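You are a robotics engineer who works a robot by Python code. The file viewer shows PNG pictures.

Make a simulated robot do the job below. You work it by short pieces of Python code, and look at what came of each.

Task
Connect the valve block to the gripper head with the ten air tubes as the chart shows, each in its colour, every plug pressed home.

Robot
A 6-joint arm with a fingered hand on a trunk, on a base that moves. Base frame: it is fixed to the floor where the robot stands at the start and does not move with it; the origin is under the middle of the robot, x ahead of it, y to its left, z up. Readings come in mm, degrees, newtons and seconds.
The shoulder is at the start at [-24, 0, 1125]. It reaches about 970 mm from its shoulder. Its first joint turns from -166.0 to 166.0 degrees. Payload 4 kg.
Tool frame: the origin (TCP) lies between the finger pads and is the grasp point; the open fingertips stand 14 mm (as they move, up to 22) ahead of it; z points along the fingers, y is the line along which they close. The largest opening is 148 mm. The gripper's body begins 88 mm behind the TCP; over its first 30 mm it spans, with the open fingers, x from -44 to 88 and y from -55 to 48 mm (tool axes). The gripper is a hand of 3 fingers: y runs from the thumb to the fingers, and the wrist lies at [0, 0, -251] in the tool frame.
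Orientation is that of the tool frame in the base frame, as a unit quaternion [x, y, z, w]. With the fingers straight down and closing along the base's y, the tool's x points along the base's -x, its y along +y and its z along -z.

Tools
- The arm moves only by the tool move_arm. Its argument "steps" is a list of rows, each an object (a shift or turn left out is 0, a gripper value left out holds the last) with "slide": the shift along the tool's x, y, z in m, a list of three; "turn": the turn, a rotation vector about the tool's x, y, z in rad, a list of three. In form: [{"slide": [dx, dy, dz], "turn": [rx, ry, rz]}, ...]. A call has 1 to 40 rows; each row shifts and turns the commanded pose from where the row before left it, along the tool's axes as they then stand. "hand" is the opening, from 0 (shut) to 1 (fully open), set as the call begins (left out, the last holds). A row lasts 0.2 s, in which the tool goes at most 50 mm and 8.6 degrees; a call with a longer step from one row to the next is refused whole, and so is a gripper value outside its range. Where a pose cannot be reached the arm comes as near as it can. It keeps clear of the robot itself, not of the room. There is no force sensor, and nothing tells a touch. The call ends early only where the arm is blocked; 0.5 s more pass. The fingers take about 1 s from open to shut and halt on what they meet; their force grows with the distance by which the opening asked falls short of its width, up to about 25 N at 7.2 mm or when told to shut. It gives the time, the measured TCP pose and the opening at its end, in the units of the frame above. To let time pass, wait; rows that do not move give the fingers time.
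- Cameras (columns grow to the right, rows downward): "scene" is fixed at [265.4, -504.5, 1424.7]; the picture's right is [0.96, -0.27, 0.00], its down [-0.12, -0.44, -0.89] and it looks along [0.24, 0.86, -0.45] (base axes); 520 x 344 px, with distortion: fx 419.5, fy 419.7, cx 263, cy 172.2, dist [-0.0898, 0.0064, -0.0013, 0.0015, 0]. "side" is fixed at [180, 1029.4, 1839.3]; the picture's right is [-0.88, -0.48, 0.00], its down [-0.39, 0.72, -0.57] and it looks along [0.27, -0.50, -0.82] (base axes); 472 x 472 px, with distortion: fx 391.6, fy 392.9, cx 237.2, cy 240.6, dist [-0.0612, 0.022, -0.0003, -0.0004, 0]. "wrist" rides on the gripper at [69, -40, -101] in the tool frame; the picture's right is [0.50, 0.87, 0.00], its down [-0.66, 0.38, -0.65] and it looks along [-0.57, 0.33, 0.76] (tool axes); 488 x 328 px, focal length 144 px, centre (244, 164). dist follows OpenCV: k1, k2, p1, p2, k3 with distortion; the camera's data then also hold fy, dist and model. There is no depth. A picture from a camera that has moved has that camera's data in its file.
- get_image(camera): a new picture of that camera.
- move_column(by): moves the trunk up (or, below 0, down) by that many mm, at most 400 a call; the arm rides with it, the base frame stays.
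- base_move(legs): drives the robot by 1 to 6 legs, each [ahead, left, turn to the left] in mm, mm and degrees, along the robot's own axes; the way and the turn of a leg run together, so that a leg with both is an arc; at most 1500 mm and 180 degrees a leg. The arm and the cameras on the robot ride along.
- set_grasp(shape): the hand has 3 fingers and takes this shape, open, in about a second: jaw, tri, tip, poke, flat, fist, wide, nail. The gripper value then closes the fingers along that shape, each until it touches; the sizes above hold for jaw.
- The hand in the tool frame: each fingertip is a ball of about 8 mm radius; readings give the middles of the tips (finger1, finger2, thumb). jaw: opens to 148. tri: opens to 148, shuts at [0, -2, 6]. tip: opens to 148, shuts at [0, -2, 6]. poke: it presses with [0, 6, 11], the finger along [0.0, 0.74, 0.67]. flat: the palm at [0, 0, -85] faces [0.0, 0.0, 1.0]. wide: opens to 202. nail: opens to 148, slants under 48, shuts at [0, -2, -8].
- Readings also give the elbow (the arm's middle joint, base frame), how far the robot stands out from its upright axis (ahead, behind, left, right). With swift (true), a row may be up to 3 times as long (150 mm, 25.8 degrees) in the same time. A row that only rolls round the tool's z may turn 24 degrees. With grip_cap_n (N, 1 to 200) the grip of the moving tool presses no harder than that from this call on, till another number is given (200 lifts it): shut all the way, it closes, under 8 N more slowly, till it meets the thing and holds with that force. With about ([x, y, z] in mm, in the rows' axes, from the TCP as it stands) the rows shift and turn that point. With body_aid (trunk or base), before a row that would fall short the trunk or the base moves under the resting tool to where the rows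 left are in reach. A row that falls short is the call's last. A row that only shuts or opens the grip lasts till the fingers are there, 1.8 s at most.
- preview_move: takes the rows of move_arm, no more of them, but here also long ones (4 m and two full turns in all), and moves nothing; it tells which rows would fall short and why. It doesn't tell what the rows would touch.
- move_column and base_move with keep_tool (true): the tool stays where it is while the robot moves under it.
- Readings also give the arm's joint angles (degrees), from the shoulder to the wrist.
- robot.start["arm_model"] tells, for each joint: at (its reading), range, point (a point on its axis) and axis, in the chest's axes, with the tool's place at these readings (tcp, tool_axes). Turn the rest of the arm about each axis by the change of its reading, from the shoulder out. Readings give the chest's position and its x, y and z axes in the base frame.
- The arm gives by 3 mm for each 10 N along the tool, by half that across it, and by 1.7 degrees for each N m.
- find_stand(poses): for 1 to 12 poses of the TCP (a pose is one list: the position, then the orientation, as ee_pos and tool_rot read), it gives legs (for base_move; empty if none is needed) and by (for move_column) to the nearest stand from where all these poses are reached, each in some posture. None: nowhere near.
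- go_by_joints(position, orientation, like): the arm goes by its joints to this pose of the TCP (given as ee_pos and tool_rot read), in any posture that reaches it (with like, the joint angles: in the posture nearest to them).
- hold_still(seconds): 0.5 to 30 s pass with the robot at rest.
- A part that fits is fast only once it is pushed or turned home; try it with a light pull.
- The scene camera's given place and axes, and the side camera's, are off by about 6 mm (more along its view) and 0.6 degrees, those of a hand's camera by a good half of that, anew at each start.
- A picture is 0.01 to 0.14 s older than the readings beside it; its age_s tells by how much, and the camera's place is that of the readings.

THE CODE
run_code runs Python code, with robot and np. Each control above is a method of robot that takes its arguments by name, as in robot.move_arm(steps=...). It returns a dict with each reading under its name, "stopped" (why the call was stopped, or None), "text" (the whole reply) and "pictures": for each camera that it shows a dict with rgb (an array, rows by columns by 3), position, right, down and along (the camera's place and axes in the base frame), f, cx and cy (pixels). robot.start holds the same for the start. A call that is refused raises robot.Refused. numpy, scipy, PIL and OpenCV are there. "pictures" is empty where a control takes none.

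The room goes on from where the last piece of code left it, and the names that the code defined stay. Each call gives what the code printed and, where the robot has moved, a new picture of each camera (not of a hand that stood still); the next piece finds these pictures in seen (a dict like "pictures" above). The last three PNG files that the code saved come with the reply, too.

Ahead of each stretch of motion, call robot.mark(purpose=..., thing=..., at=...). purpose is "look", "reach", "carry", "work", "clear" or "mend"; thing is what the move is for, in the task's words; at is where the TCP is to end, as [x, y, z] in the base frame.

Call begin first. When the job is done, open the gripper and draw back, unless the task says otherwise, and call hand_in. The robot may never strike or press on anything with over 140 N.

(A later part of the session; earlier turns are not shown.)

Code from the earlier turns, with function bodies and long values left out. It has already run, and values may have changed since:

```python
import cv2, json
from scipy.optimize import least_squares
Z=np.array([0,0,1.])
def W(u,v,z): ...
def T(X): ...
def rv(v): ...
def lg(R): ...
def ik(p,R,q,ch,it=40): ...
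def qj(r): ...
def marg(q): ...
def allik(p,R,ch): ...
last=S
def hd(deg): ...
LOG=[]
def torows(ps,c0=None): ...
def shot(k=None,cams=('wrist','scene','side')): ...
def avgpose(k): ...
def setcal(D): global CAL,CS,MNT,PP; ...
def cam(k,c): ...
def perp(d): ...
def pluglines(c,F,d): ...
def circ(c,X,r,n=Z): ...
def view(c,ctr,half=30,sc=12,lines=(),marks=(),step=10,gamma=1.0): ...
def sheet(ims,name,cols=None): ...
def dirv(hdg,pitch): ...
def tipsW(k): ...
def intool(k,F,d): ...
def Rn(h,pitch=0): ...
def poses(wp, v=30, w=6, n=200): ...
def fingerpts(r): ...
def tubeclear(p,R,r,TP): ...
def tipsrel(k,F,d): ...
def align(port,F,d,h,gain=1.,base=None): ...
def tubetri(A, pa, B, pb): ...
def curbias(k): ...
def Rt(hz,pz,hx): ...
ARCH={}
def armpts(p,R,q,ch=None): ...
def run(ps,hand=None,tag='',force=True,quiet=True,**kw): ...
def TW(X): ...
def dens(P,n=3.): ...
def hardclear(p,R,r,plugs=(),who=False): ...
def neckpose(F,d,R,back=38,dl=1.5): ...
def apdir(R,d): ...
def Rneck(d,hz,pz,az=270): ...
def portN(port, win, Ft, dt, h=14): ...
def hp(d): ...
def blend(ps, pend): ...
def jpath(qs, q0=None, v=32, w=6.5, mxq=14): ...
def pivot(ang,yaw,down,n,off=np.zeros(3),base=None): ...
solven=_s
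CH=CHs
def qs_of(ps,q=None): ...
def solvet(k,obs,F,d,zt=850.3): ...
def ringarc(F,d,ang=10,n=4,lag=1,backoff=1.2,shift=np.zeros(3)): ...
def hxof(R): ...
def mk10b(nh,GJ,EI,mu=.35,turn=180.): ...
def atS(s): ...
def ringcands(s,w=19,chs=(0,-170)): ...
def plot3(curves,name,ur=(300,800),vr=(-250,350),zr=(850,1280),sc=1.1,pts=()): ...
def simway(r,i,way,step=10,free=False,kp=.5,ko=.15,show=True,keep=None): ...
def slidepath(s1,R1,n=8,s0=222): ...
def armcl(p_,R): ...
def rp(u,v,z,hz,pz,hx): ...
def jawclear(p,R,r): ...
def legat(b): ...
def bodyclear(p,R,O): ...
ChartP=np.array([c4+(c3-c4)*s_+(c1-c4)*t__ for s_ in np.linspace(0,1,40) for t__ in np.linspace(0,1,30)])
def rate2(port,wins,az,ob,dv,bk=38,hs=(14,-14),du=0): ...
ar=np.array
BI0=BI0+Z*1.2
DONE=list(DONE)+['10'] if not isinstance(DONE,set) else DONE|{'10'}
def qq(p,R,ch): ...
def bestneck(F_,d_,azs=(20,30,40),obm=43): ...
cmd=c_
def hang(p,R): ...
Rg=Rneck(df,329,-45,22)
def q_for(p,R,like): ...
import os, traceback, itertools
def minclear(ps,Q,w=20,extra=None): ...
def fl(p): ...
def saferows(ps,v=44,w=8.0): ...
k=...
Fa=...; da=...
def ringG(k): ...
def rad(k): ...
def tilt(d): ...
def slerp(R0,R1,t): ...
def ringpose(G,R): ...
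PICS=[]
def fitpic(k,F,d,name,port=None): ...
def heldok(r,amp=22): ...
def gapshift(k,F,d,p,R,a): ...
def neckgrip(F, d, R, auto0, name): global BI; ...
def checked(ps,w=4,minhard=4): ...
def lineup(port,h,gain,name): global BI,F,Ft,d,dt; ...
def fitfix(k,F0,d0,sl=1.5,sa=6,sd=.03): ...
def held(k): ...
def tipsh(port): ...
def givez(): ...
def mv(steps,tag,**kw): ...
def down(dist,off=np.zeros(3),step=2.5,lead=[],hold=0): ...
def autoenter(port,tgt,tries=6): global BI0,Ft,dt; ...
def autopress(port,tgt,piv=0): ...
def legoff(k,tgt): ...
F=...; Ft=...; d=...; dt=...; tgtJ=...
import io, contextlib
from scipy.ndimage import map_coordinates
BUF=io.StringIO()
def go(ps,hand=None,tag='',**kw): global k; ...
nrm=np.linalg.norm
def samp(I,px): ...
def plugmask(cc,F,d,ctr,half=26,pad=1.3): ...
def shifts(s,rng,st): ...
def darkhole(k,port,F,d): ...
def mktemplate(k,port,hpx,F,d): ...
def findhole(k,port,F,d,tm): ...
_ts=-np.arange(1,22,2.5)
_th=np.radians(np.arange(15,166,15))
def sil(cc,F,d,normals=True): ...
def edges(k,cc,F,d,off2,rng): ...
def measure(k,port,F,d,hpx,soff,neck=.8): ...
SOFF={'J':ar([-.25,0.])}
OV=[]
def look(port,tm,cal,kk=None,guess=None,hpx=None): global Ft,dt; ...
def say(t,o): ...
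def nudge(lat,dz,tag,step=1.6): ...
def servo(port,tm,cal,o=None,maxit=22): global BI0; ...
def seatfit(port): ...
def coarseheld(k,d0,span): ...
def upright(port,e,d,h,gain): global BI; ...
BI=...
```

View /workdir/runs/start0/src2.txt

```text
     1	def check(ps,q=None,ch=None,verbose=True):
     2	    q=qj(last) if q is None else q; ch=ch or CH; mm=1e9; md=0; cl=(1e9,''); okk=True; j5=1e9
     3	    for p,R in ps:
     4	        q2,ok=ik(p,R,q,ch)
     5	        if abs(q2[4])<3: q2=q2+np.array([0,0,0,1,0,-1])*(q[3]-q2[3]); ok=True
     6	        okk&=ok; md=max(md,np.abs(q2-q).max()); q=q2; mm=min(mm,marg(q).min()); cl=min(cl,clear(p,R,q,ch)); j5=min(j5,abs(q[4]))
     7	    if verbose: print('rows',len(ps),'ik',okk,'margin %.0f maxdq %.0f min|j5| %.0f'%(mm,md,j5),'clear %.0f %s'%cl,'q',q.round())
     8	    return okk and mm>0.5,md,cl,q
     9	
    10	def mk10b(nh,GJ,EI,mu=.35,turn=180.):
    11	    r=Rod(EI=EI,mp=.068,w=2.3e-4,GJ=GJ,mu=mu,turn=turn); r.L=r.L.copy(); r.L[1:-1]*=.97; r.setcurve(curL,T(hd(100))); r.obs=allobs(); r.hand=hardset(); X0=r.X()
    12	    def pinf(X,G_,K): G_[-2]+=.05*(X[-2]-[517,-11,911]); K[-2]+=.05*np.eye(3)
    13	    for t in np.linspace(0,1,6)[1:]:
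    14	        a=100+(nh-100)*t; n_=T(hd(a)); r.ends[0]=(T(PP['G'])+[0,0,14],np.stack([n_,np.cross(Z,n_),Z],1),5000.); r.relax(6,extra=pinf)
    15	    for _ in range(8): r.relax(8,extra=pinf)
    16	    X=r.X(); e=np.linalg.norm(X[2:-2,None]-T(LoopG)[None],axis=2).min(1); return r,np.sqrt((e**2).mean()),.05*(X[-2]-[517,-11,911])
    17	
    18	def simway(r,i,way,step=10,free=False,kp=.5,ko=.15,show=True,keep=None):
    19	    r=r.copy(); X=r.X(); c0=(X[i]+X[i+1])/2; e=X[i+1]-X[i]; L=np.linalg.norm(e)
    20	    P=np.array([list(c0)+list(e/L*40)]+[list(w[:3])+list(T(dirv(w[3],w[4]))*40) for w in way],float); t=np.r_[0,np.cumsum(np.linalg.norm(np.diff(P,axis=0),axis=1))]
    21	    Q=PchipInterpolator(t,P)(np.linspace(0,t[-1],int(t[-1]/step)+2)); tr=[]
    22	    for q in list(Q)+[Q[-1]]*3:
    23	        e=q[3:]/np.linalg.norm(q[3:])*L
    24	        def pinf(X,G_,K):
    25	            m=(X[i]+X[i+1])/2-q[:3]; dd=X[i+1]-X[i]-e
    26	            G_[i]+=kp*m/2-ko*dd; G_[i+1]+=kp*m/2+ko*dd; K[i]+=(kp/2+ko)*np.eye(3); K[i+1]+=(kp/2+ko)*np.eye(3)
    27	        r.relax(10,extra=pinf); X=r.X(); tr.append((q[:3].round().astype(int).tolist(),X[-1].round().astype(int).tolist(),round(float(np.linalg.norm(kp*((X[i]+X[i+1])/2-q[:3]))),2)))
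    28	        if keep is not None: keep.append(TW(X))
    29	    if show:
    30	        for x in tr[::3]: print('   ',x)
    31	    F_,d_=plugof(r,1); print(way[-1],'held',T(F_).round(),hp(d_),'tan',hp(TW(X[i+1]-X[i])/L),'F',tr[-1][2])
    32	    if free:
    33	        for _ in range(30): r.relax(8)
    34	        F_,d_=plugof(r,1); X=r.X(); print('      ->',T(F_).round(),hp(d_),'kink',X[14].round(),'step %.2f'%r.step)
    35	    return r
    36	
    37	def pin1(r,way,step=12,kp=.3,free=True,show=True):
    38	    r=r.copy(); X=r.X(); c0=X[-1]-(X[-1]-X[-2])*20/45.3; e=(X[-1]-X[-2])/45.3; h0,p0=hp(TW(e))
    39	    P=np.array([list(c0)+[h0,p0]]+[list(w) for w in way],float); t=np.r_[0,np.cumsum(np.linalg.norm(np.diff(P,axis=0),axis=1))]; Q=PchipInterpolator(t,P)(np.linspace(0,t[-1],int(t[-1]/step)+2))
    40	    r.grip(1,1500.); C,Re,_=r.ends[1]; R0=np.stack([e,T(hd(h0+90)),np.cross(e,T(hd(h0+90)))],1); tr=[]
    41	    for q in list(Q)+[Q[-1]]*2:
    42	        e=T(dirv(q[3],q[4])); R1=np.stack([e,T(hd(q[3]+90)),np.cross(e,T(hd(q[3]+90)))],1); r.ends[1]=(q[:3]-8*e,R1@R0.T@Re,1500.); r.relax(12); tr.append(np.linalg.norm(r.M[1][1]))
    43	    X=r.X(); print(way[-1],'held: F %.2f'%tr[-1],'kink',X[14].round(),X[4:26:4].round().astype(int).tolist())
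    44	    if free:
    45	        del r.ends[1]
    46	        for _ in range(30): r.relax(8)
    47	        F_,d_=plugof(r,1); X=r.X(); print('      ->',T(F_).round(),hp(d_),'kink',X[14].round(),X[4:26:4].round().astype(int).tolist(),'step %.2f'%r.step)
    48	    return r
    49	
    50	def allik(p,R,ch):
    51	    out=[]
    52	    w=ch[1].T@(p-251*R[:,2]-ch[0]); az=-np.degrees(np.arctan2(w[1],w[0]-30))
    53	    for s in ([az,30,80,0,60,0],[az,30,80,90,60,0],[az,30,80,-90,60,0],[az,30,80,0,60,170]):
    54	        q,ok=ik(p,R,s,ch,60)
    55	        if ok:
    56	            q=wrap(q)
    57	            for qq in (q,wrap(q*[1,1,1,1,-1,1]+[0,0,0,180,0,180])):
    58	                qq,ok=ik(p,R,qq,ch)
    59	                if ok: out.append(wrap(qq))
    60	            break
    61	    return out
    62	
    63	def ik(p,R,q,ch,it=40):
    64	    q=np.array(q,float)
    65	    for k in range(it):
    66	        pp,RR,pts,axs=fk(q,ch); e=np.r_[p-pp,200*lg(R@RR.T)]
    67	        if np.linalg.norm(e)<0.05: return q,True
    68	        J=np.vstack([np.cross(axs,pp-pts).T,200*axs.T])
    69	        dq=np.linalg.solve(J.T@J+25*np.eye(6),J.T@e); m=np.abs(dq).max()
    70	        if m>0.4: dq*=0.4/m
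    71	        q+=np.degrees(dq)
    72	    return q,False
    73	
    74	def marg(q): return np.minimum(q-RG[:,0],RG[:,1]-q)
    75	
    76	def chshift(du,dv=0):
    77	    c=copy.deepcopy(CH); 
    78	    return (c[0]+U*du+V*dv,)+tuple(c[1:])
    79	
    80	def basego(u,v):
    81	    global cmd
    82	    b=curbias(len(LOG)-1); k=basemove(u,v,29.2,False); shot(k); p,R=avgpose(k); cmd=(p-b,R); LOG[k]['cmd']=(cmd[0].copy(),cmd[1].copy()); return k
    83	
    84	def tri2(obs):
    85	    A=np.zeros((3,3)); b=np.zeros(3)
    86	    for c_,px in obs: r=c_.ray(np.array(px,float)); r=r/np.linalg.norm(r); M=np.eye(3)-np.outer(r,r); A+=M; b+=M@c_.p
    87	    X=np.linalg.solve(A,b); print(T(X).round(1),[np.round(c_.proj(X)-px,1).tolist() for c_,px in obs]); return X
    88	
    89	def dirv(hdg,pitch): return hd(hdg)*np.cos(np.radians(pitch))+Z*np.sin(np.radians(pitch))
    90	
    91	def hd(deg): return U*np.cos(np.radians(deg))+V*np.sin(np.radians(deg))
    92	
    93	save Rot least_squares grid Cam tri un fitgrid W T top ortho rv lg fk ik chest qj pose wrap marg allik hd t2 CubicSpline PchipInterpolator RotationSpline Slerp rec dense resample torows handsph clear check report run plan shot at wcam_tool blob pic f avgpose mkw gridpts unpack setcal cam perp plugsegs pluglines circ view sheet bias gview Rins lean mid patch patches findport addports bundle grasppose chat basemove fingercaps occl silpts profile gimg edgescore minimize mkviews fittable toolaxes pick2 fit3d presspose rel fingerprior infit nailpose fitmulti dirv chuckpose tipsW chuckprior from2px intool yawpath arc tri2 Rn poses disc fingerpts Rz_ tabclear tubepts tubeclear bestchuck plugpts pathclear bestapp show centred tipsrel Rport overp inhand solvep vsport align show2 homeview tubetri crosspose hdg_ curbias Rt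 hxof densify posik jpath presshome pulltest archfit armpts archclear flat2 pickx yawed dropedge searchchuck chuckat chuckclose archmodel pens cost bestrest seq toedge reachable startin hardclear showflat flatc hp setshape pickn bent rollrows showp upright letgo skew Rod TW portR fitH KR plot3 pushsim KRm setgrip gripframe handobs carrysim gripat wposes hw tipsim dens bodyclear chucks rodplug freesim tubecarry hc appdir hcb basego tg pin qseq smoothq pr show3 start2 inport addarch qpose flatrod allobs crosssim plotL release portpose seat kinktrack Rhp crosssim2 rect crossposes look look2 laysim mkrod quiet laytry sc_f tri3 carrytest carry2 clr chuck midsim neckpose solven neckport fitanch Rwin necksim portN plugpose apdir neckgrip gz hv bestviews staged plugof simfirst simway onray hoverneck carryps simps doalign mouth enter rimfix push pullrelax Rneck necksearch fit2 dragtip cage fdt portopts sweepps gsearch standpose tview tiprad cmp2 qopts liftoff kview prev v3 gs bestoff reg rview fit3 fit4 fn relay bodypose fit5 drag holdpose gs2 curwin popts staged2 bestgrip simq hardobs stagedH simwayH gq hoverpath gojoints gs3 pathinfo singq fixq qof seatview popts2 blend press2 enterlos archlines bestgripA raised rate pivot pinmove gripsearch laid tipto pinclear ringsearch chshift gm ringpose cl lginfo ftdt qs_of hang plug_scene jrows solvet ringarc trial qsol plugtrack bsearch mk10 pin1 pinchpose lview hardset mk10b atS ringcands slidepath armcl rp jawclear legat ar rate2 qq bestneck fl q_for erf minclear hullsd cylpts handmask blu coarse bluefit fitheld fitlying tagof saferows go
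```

```python
def plugclear(p,R,r,ports=('J','K')):
    H=fingerpts(r); X=T(p+H[:,:3]@R.T); o=[]
    for n in ports: t=T(PP[n]); dz=np.maximum(0,X[:,2]-t[2]-27); o.append((np.hypot(np.hypot(X[:,0]-t[0],X[:,1]-t[1]),dz)-6.5-H[:,3]).min())
    return float(min(o))
def Rw(win,tl): return Rt(win if tl>=0 else win+180,-(90-abs(tl)),win-150)
def drypath(c0,wp,**kw):
    global cmd
    keep=cmd; cmd=c0
    try: return saferows(poses(wp,**kw))
    finally: cmd=keep
def who(p,R,q,w=4):
    A=armpts(p,R,q); o={}
    for n,v in ARCH.items():
        c=min(tubeclear(p,R,8+w/2,v),(nrm(A[:,None,:3]-v[None],axis=2).min(1)-A[:,3]-3).min())
        if c<6: o[n]=int(round(c))
    return o
moved=False
try:
    cw=cam(k,'wrist'); cs=cam(k,'scene'); cd=cam(k,'side'); BI=curbias(k)
    Fb,db=solvet(k,[('scene','tip',(302.7,265.3)),('scene','fer',(288.1,251.7)),('scene','mid',(294.2,257.0)),('wrist','tip',(231.2,103.0)),('wrist','fer',(218.9,124.7)),('wrist','mid',(223.9,116.0))],W(526,-124,861),dirv(293,-33))
    with contextlib.redirect_stdout(BUF): LJ=tubetri(cs,[(248.5,200),(244,192),(236,186),(222,183),(208,183.5),(198,188)],cd,[(290.3,181),(290.5,175),(292.5,171.5),(296,175),(301,188),(305,200),(308,210),(308,218),(305,220.5)])
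    print('J tube',T(LJ).round().astype(int).tolist())
    JT=TW(dens(ar([[486,-32,945],[486,-30,972],[483,-14,996],[478,20,1006],[465,70,1003],[450,130,985]],float),4)); BL=TW(dens(np.vstack([T(Fb-62*db),[503,-52,909],[498,-28,917],[478,15,930]]),4))
    SOFT=np.vstack([JT]+[ARCH[n] for n in ('5K','10G','9D')]); SOFT=SOFT[nrm(SOFT-Fb,axis=1)<330]; hb,pb_=hp(db); res=[]; q0=qj(last)
    for dh in range(-50,101,10):
        for pz in range(-40,-86,-5):
            ob=float(np.degrees(np.arccos(db@dirv(hb+dh,pz))))
            if not 24<=ob<=52: continue
            for az in (15,22,30,38,45):
                R=Rneck(db,hb+dh,pz,az); dl_=.8+max(0,ob-40)*.15; r_=15.8+max(0,ob-42)*.2; p,_=neckpose(Fb,db,R,back=42.5,dl=dl_); a=apdir(R,db)
                hc=min(jawclear(p,R,r_)[0],plugclear(p,R,r_),plugclear(p+a*12,R,r_),plugclear(p+a*24,R,r_)); sf=min(float(tubeclear(p+a*t,R,r_,SOFT)) for t in (0,24)); own=float(tubeclear(p,R,r_,BL))
                res.append([round(min(hc,5)+min(sf,3)*.35+min(own,3)*.5-max(0,ob-36)*.22-abs(az-30)*.05,1),round(hc,1),round(sf),round(own,1),round(ob),(hb+dh)%360,pz,az,dl_,r_])
    res.sort(reverse=True); pick=None
    for x in res[:40]:
        R=Rneck(db,*x[5:8]); p,_=neckpose(Fb,db,R,back=42.5,dl=x[8]); qs=[q for q in allik(p,R,CH) if marg(q).min()>5 and q[4]>0]
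        if x is res[0] or res.index(x)<11: print(x[:8],[q.round().astype(int).tolist() for q in qs])
        if pick is None and qs and qs[0][4]>=9 and qs[0][3]>-60 and x[1]>=1.5 and x[2]>=-5 and x[3]>=0: pick=(x,R,p,qs[0])
    if pick:
        x,Rb8,pb8,qb8=pick; ab8=apdir(Rb8,db); print('pick',x,qb8.round()); wb8=2*x[9]-16-.6
        qh=ik(pb8+ab8*24,Rb8,qb8,CH)[0]; qp=ik(pb8+ab8*24+W(-6,-22,34),Rb8,qh,CH)[0]; ps,Q=jpath([qp,qh],v=18,w=5.5,mxq=14); ps=saferows(blend(ps,(pb8+ab8*24-BI,Rb8))); Q=qs_of(ps)
        hc=min(min(jawclear(p_+BI,R_,18)[0],plugclear(p_+BI,R_,18)) for p_,R_ in ps); sf=min(tubeclear(p_+BI,R_,18,SOFT) for p_,R_ in ps); t=robot.preview_move(steps=torows(ps[:40]))['text']; print('to hover',len(ps),'hard %.1f soft %.1f j5 %.0f'%(hc,sf,np.abs(Q[:,4]).min()),t[:24])
        if hc>=1 and sf>=-6 and np.abs(Q[:,4]).min()>6 and 'every row is in reach' in t:
            robot.mark(purpose='reach',thing='neck of the second plug of the blue tube 8-J',at=fl(pb8)); go(ps,hand=wb8/148,tag='hoverB8',grip_cap_n=14); BI=curbias(k); moved=True; print(last['fingertips'],qj(last).round(),T(BI).round(1))
except Exception: traceback.print_exc()
try:
    for ob in (14,22,30):
        e_=ar([np.cos(np.radians(25)),np.sin(np.radians(25)),0]); dt_=e_*np.sin(np.radians(ob))+Z*np.cos(np.radians(ob)); Ft_=Z*4+44*dt_; print('ob',ob)
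        for win in (195,210,220,230,240,255):
            o=[]
            for h in (13,-16):
                p_,R_=portN('8',win,Ft_,dt_,h=h); qs=[q for q in allik(p_,R_,CH) if marg(q).min()>0 and q[4]>0]
                o.append((who(p_,R_,qs[0]),int(qs[0][2]),int(qs[0][4])) if qs else None)
            print('  ',win,str(o).replace(' ','').replace("'",''),hardclear(p_,R_,12,DONE,True)[:2])
    if pick:
        G0=pb8+6*Rb8[:,2]; wp=[ringpose(G0+W(3,-8,28),Rb8),ringpose(W(560,-150,975),Rw(140,-8)),ringpose(W(650,-150,1045),Rw(190,0)),ringpose(W(725,-75,1090),Rw(218,6)),ringpose(W(742,15,1088),Rw(225,12)),ringpose(W(739,44,1045),Rw(225,18))]
        ps=drypath((pb8-BI,Rb8),wp,v=24,w=5.5); Q=qs_of(ps,qb8); print('carry',len(ps),'dq',np.abs(np.diff(Q,axis=0)).max().round(),'marg',min(marg(q).min() for q in Q).round())
        for (p_,R_),q in list(zip(ps,Q))[::3]+[(ps[-1],Q[-1])]: print('  ',T(p_+BI).round().astype(int).tolist(),q.round().astype(int).tolist(),who(p_+BI,R_,q),int(tubeclear(p_+BI,R_,10,ChartP)))
except Exception: traceback.print_exc()
try:
    cw=cam(k,'wrist'); cs=cam(k,'scene'); Fa,da,info=fitlying(k,Fb,db); print('auto',T(Fa).round(1),hp(da),info,k); tp=[(circ(cw,t,1),(0,255,0)) for t in tipsW(k)]
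    open('arch.txt','w').write('\n'.join(n+' '+str(T(v[::6]).round().astype(int).tolist()) for n,v in ARCH.items()))
    sheet([view(cs,(302,160),24,20,[(circ(cs,PP['8'],3.2),(0,255,255))]+pluglines(cs,PP['8']+Z*18,-Z),gamma=.8,step=4),view(cam(598,'scene') if 'scene' in LOG[598]['pics'] else cam(597,'scene'),(302,160),24,20,gamma=.8,step=4)],'p8.png',2)
    c5=cam(597,'scene'); sheet([view(c5,(302,160),24,20,[(circ(c5,PP['8'],3.2),(0,255,255))]+pluglines(c5,PP['8']+Z*18,-Z),gamma=.8,step=4),view(c5,(302,160),24,20,gamma=.8,step=4)],'c.png',2)
    sheet([view(cw,(244,164),160,3,gamma=.8,step=20),view(cs,(270,230),80,6,pluglines(cs,Fb,db),gamma=.8,step=10)],'b.png',2)
    sheet([view(cw,cw.proj(Fb-25*db),40,12,[(l,(255,255,0)) for l in pluglines(cw,Fa,da)]+tp,gamma=.8,step=5),view(cw,cw.proj(Fb-25*db),40,12,pluglines(cw,Fb,db),gamma=.8,step=5)],'a.png',2)
except Exception: traceback.print_exc()
```

```text
res [-0.5  1.6  1.   1.5 -0.8  1.1 -1.1  0.4  0.  -0.9 -1.   0.3  1. ]
[ 531.4 -120.5  862.3] (295, -42)
J tube [[484, -23, 991], [485, -9, 1004], [481, 10, 1012], [472, 44, 1010], [462, 80, 999], [453, 105, 981]]
[7.2, 5.1, 10, 8.2, 38, 345, -70, 30] [[44, 26, 122, 61, 16, 43]]
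[7.0, 4.4, 4, 8.4, 35, 335, -70, 30] [[42, 26, 123, 60, 12, 43]]
[6.8, 5.9, 9, 6.6, 38, 335, -75, 22] [[41, 26, 119, 33, 17, 73]]
[6.6, 4.9, 11, 8.0, 40, 345, -75, 30] [[43, 27, 118, 38, 19, 61]]
[6.5, 6.8, 17, 8.0, 41, 355, -70, 30] [[46, 27, 120, 59, 21, 44]]
[6.3, 6.3, 14, 6.4, 40, 345, -75, 22] [[43, 27, 118, 38, 19, 69]]
[6.2, 6.6, 14, 8.0, 42, 355, -75, 30] [[44, 28, 117, 40, 23, 59]]
[6.2, 5.7, 15, 6.4, 40, 355, -65, 38] [[47, 27, 123, 79, 22, 21]]
[6.1, 5.9, 12, 6.3, 41, 355, -70, 38] [[46, 27, 120, 59, 21, 36]]
[6.1, 4.0, 5, 6.8, 36, 325, -75, 22] [[40, 26, 120, 24, 15, 81]]
[6.0, 6.1, 13, 5.0, 40, 325, -80, 15] [[39, 28, 115, 15, 22, 93]]
pick [7.2, 5.1, 10, 8.2, 38, 345, -70, 30, 0.8, 15.8] [ 44.  26. 122.  61.  16.  43.]
to hover 8 hard 19.7 soft 19.6 j5 19 every row is in reach
fi
[[12.8, 7.8, 6.9], [-12.7, 7.8, 5.7], [-1.1, -15.9, 6.6]] [ 45.  23. 122.  52.  19.  51.] [ 5.4 -0.6 -2.3]
ob 14
   195 [({},38,95),({},41,91)] (25.3, 'plug6')
   210 [({},37,95),({},41,91)] (25.0, 'plug6')
   220 [({},38,95),({},41,91)] (25.8, 'plug6')
   230 [({},40,93),({},43,89)] (27.2, 'plug6')
   240 [({},43,91),({},46,87)] (26.2, 'plug10')
   255 [({},48,86),({},51,83)] (25.7, 'plug10')
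ob 22
   195 [None,({},22,105)] (27.2, 'plug10')
   210 [({},32,100),({},36,95)] (26.8, 'plug10')
   220 [({},41,93),({},44,89)] (27.1, 'plug10')
   230 [({},48,87),({},51,83)] (25.2, 'plug6')
   240 [({},55,81),({2F:0},57,77)] (20.8, 'plug6')
   255 [({},64,72),({2F:-10,6B:3},66,68)] (14.8, 'plug6')
ob 30
   195 [None,None] (25.8, '8')
   210 [None,None] (25.8, '8')
   220 [({},25,105),({3A:3},30,101)] (25.8, '8')
   230 [({},40,95),({},43,92)] (23.3, 'plug6')
   240 [({},51,86),({2F:-8},53,83)] (18.0, 'plug6')
   255 [({},63,74),({2F:-12,6B:-4},65,72)] (10.2, 'plug6')
carry 33 dq 11.0 marg 23.0
   [517, -95, 908] [44, 25, 122, 56, 18, 48] {} 239
   [530, -122, 950] [45, 23, 113, 29, 26, 65] {} 236
   [542, -139, 963] [44, 25, 105, 15, 34, 63] {} 227
   [556, -149, 977] [42, 27, 98, 8, 41, 56] {} 218
   [579, -150, 1000] [41, 29, 89, 7, 50, 42] {} 204
   [607, -150, 1021] [39, 32, 79, 6, 60, 29] {} 187
   [639, -150, 1044] [38, 37, 66, 5, 70, 16] {} 170
   [679, -137, 1071] [34, 43, 50, 3, 82, 5] {} 153
   [720, -87, 1095] [27, 47, 38, -1, 91, -3] {} 142
   [739, -20, 1095] [19, 46, 39, -6, 92, -2] {} 137
   [742, 38, 1069] [12, 46, 44, -12, 91, 4] {} 128
   [740, 45, 1051] [10, 47, 46, -13, 90, 6] {} 121
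auto [ 529.1 -123.   863.8] (290, -42) [('wrist', 412, [55, 6, -27, -12], 5.9), ('scene', 199, [37, 18, -17, -17], 7.1)] 637
at 1326 s; pictures: scene, wrist, side, c.png, b.png, a.png
```

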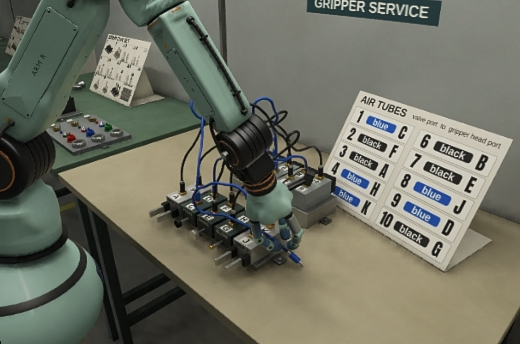

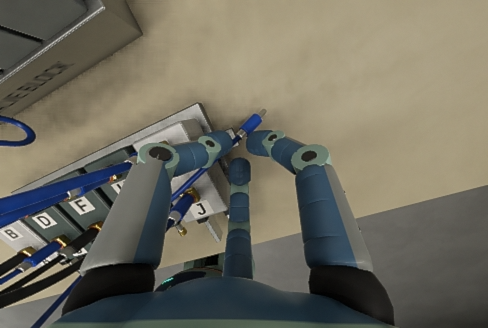

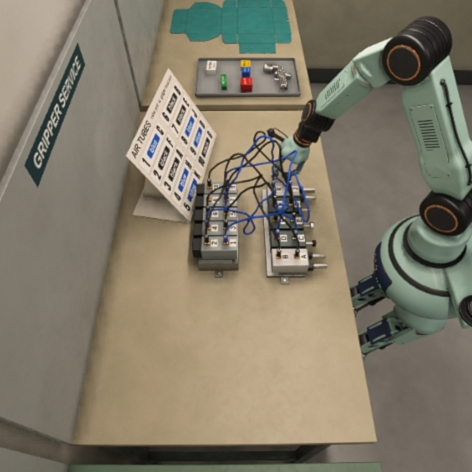

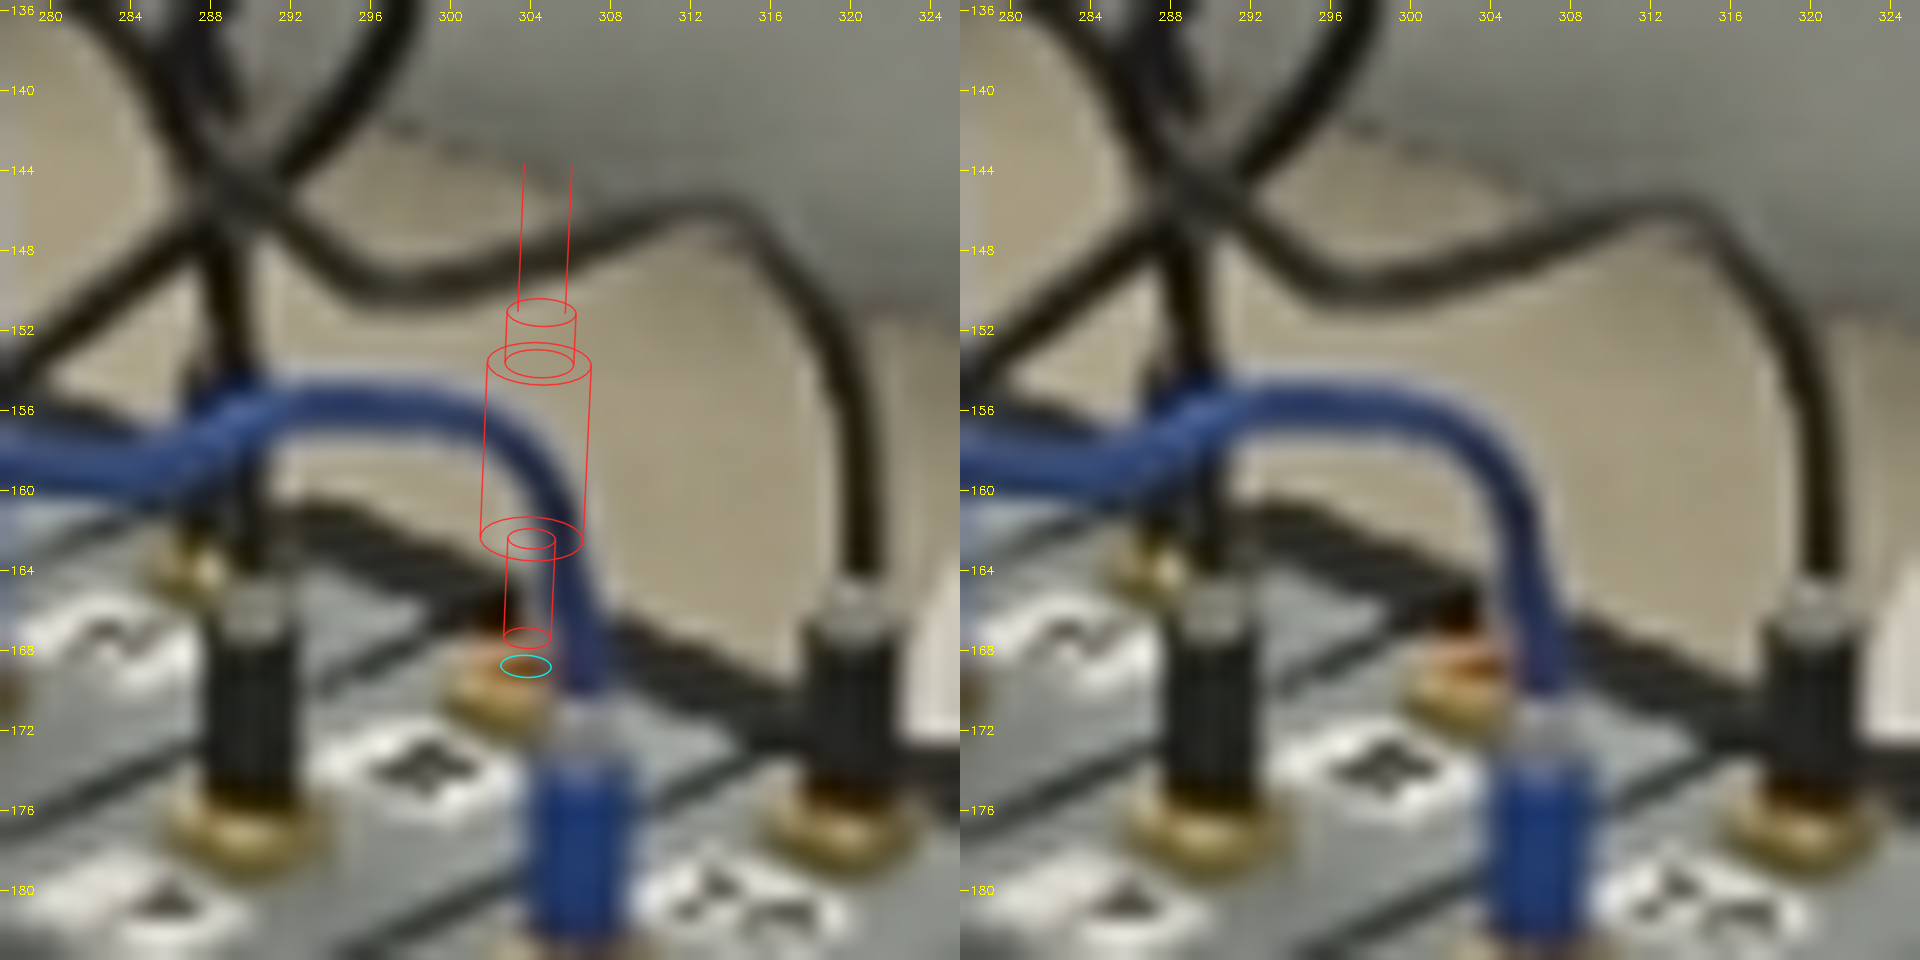

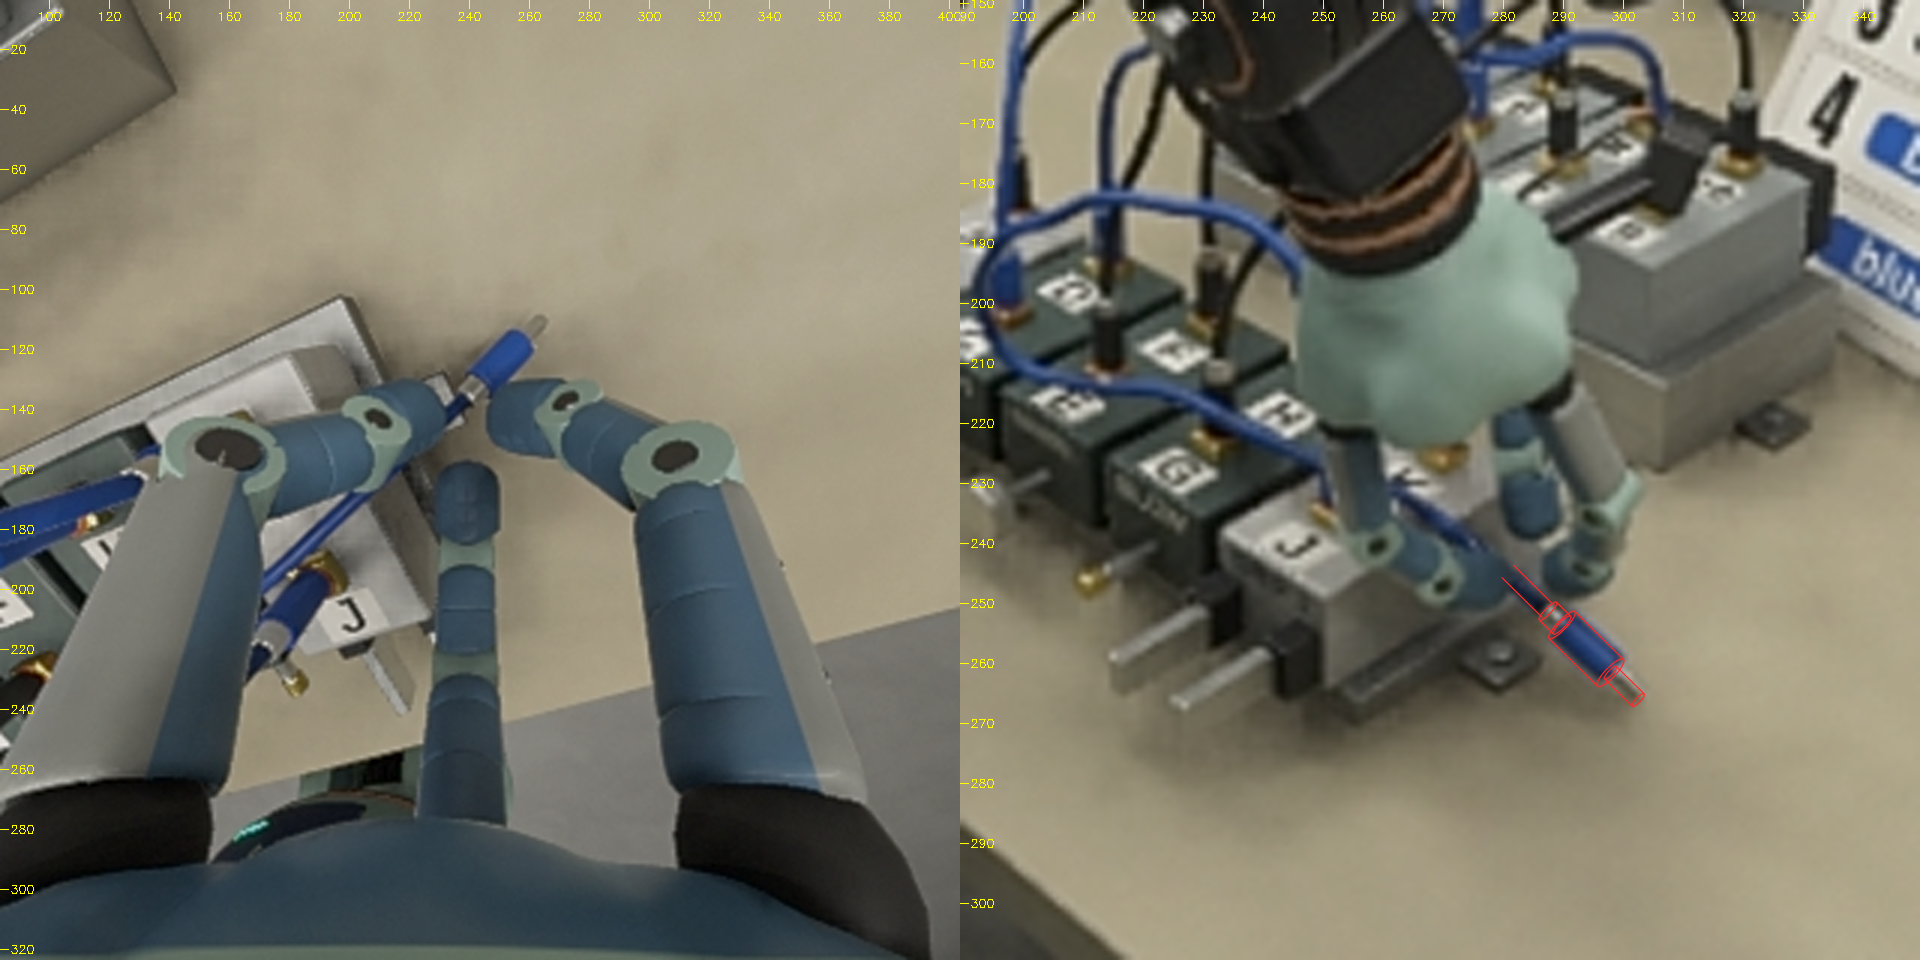

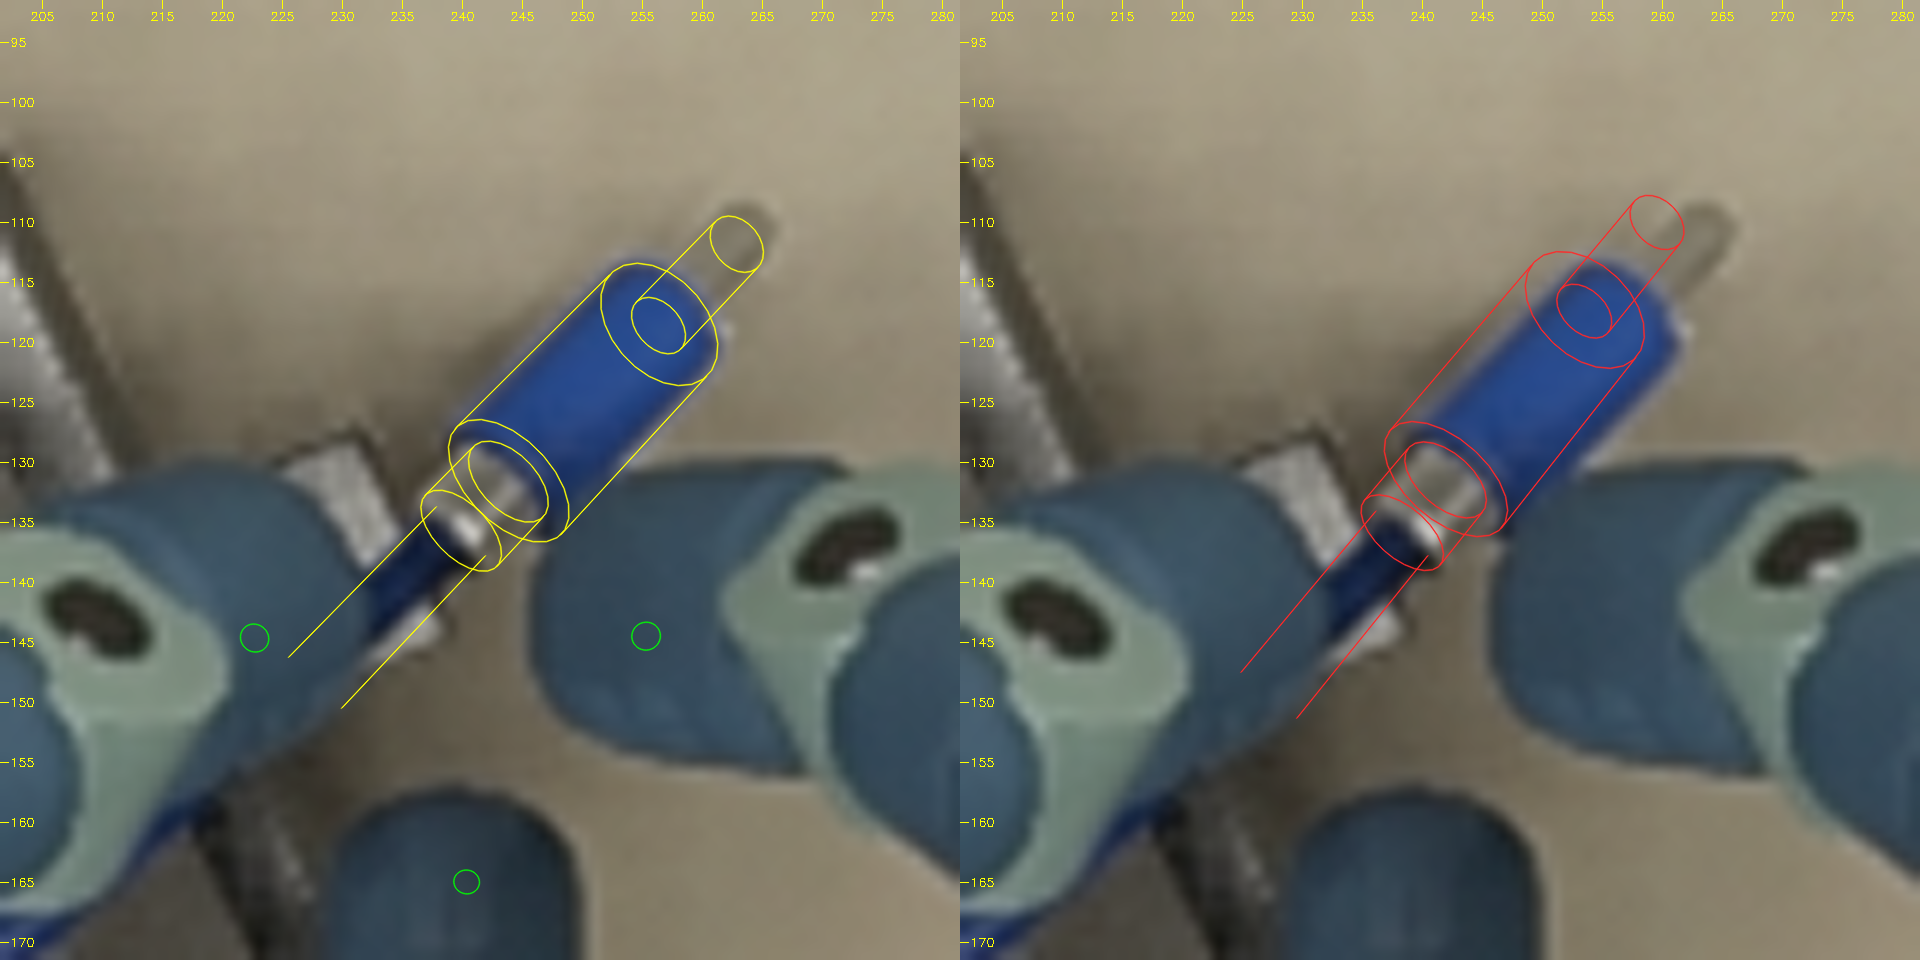

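```python
def measure2(k,port,F,d,hpx,soff,ws=1.,bk=None,sb=3.,dfix=None,neck=.8):
    cw=cam(k,'wrist'); cs=cam(k,'scene'); G=ringG(k); dl=np.zeros(3); bk0=(F-G)@d if bk is None else bk
    if hpx is not None: r=cw.ray(ar(hpx,float)); r=r/nrm(r); q=PP[port]-cw.p; dl=q-(q@r)*r
    for rng in (3,2.2,1.8):
        Ew,Nw=edges(k,cw,F,d,np.zeros(2),rng); Es,Ns=edges(k,cs,F+dl,d,soff,min(rng,1.9)); ow=np.isfinite(Ew[:,0]); os_=np.isfinite(Es[:,0])&(ws>0); a,b=perp(d); vp=np.cross(np.cross(d,F-cw.p),d); vp/=nrm(vp)
        def Fd(x): dd=d+a*x[3]/20+b*x[4]/20; return F+x[:3],dd/nrm(dd)
        def raw(x): F_,d_=Fd(x); return (((sil(cw,F_,d_,False)-Ew)*Nw).sum(1)+x[5])[ow],(((sil(cs,F_+dl,d_,False)+soff-Es)*Ns).sum(1)+x[6])[os_]
        def f(x):
            F_,d_=Fd(x); rw,rs=raw(x); r=np.r_[rw/.35,rs/.3*ws]; r=r/(1+(r/2)**2)**.35; q=G-F_
            return np.r_[r,(q-(q@d_)*d_)/neck,(-(q@d_)-bk0)/sb,(x[5:]+.2)/.3,x[:5]*.03,0 if dfix is None else (d_-dfix)@vp/.01]
        s_=least_squares(f,np.zeros(7),max_nfev=25); rw,rs=raw(s_.x); F,d=Fd(s_.x)
    md=lambda r: round(float(np.median(np.abs(r))),2) if len(r) else 9
    return F,d,dl,(int(ow.sum()),int(os_.sum()),md(rw),md(rs))
def inhand8(name,d0,span,bk=None,ws=1.,sb=3.,coarse_=True,port=None):
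    global F,d,Ft,dt
    g_=coarseheld(k,d0,span) if coarse_ else held(k); F_,d_,dl,q=measure2(k,'8',*g_,None,SOFF['8'],ws=ws,bk=bk,sb=sb); b=float((F_-ringG(k))@d_); ok=q[0]>=12 and q[2]<.5 and 33<=b<=54
    print(name,k,'r %.1f back %.1f'%(rad(k),b),hp(d_),q,ok); fitpic(k,F_,d_,name+'.png',port)
    if ok: F,d=F_,d_; Ft,dt=intool(k,F,d)
    return ok,b,q
def sight(p,R,X):
    c=p+R@ar([69,-40,-101.]); L=c+np.linspace(.05,.95,40)[:,None]*(X-c); return float(min(nrm(L[:,None]-v[None],axis=2).min() for v in ARCH.values()))-3
SOFF['8']=ar([-.25,.1])
try:
    F1,d1=solvet(k,[('wrist','tip',(263.3,111.3)),('wrist','fer',(241.9,133.5)),('wrist','n42',(233.4,142.4),(.5,1.)),('scene','tip',(302.7,265.3)),('scene','fer',(288.1,251.7))],Fa,da); F=(F1+Fa)/2; d=(d1+da)/nrm(d1+da)
    p_,_=neckpose(F,d,Rb8,42.5,.8); print('clear',jawclear(p_,Rb8,15.8),round(plugclear(p_,Rb8,15.8),1)); robot.mark(purpose='reach',thing='neck of the second plug of the blue tube 8-J',at=fl(p_))
    g=neckgrip(F,d,Rb8,(Fa,da),'8') if jawclear(p_,Rb8,15.8)[0]>1.5 else None
    if g is not None:
        F,d=g; Ft,dt=intool(k,F,d); G0=ringG(k); robot.mark(purpose='carry',thing='blue plug to port 8',at=fl(PP['8']+Z*75))
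        go(checked(poses([ringpose(G0+W(3,-9,26),cmd[1]),ringpose(W(560,-150,975),Rw(125,-8))],v=20,w=5.5),minhard=0),hand=3.5/148,tag='lift8',grip_cap_n=14); BI=curbias(k)
        ok,bkA,q=inhand8('lift8',avgpose(k)[1]@dt,22)
        if ok:
            ob=float(np.degrees(np.arccos(dt[2]))); cands=[]
            for win in range(205,246,5):
                p_,R_=portN('8',win,Ft,dt,h=13); qs=[q for q in allik(p_,R_,CH) if marg(q).min()>0 and q[4]>0]
                if not qs or qs[0][2]<25 or qs[0][4]>106: continue
                p2,_=portN('8',win,Ft,dt,h=-16); pen=min(list(who(p_,R_,qs[0]).values())+list(who(p2,R_,qs[0]).values())+[6]); p3=p_-Z*12
                los=min(sight(p_,R_,PP['8']),sight(p3,R_,PP['8']),sight(p3,R_,PP['8']+Z*20)); cands.append((round(min(los,14)+pen*.8-abs(win-215)*.1,1),win,round(los),pen))
            cands.sort(reverse=True); print('ob %.0f'%ob,cands); win8=cands[0][1]; p8,R8=portN('8',win8,Ft,dt,h=13); Rv=Rn(hxof(R8)); f_=min(1,19/max(ob,1)); Rc=slerp(Rv,R8,f_); Gc=PP['8']+Z*(48+14)-Rc@Ft+6*Rc[:,2]; Gc[2]=max(Gc[2],1050)
            wp=[ringpose(W(650,-150,1045),Rw(162,0)),ringpose(W(725,-75,1090),Rw(197,5)),ringpose(W(742,8,1090),slerp(Rv,R8,f_*.6)),ringpose(Gc,Rc)]
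            go(checked(poses(wp,v=24,w=5.5)),tag='carry8'); BI=curbias(k)
            ok,bkC,q=inhand8('high8',avgpose(k)[1]@dt,12,bk=bkA,sb=1.5,port='8')
            if not ok: ok,bkC,q=inhand8('high8b',None,0,bk=bkA,ws=0,sb=.5,coarse_=False,port='8')
            if ok:
                p8,R8=portN('8',win8,Ft,dt,h=13); R0=cmd[1]; t0=cmd[0]+BI+R0@(Ft+14*dt); t1=PP['8']+Z*13; ps=[]
                for t in (.15,.35,.55,.75,.9,1):
                    Rr=slerp(R0,R8,min(1,t*1.15)); ps.append((t0+(t1-t0)*ar([min(1,t*1.6),min(1,t*1.6),t])-Rr@(Ft+14*dt)-BI,Rr))
                go(checked(ps),tag='over8'); BI=curbias(k); ok,b,q=inhand8('over8',None,0,bk=bkC,ws=0,sb=.4,coarse_=False,port='8')
                print('tip',T(F+14*d-PP['8']).round(1),'dark hole',darkhole(k,'8',F,d),'predicted',cam(k,'wrist').proj(PP['8']).round(2),qj(last).round())
except Exception: traceback.print_exc()
try:
    open('moves.txt','w').write(BUF.getvalue()); cw=cam(k,'wrist'); cs=cam(k,'scene'); cd=cam(k,'side'); print(PICS[16:],k)
    sheet([view(cd,cd.proj(W(620,0,1000)),80,6,gamma=.8,step=10),view(cs,(275,165),80,6,gamma=.8,step=10)],'c.png',2)
    sheet([view(cs,cs.proj(F),20,24,pluglines(cs,F,d),gamma=.7,step=2),view(cs,cs.proj(F),20,24,gamma=.7,step=2)],'b.png',2)
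    sheet([view(cw,cw.proj(F),24,20,pluglines(cw,F,d)+[(circ(cw,PP['8'],3.5),(0,255,255))],gamma=.8,step=2),view(cw,cw.proj(F),24,20,gamma=.8,step=2)],'a.png',2)
except Exception: traceback.print_exc()
```

```text
res [-1.7 -0.1 -0.6  0.1  0.1 -0.1 -0.1  3.6  1.8  2.2  1.8]
[ 529.6 -122.8  862.5] (291, -41)
clear (6.8, 4) 11.3
gap margin 0.7 at shift 1.5
[[12.8, 7.8, 6.9], [-12.7, 7.8, 5.7], [-1.1, -15.9, 6.6]]
moved [ 0.2  1.9 -0.6] (291, -42) [('wrist', 364, [34, 3, -16, -9], 12.8), ('scene', 175, [30, 14, -13, -13], 7.4)]
tips: dist to axis [12.1 12.  16.5] along [-33.  -47.1 -49.1]
recentre [-1.9 -0.9 -1.5]
ring r 10.3 lat 1.9 back 42.7 (296, -43) [[7.3, 3.4, 4.3], [-9.9, 6.0, 5.5], [0.0, -11.0, 6.1]] [('wrist', 450, [58, 1, -25, -13], 12.2), ('scene', 188, [37, 5, -20, -19], 5.8)]
in tool F [19.14 12.35 40.66] d [0.49 0.3  0.82] a' 55 az 31
rows 10 hard 55 dq 10 marg 26 j5 19 tubes [27, 44, 53, 45, 41] [41. 28. 96.  4. 43. 72.] every row is in reach
fingertips at the last pose, as now be
lift8 640 r 8.8 back 43.8 (294, -53) (24, 26, 0.14, 0.26) True
in tool F [13.49 13.58 43.14] d [0.36 0.33 0.87] a' 61 az 43
ob 29 [(10.4, 220, 6, 6), (5.1, 225, 1, 6), (-0.6, 245, 9, -8), (-2.0, 240, 5, -6), (-2.7, 230, -2, 1), (-3.4, 235, 1, -3)]
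rows 24 hard 71 dq 6 marg 20 j5 45 tubes [39, 38, 45, 52, 58, 64, 71, 59, 51, 47, 35, 16] [ 11.  48.  43. -13.  94.  -2.] every row is in reach
fingertips at the last pose, as now be
high8 641 r 10.0 back 48.5 (6, -70) (20, 27, 0.29, 0.39) True
in tool F [14.4  23.77 45.5 ] d [0.3  0.53 0.8 ] a' 53 az 60
rows 6 hard 40 dq 12 marg 0 j5 98 tubes [17, 5, -18] [  6.  64.  22. -26. 112. -20.] would fall short: row 4, 5 (row 4: joint 5 at its end (1 is 
Traceback (most recent call last):
  File "code997", line 47, in <module>
    go(checked(ps),tag='over8'); BI=curbias(k); ok,b,q=inhand8('over8',None,0,bk=bkC,ws=0,sb=.4,coarse_=False,port='8')
       ~~~~~~~^^^^
  File "code993", line 39, in checked
    if hc<minhard or dq>30 or mg<=0 or 'every row is in reach' not in t: raise RuntimeError('path refused by my check')
                                                                         ^^^^^^^^^^^^^^^^^^^^^^^^^^^^^^^^^^^^^^^^^^^^^^
RuntimeError: path refused by my check
['onto8.png', 'ring8.png', 'lift8.png', 'high8.png'] 641
at 1337 s; pictures: scene, wrist, side, c.png, b.png, a.png
```

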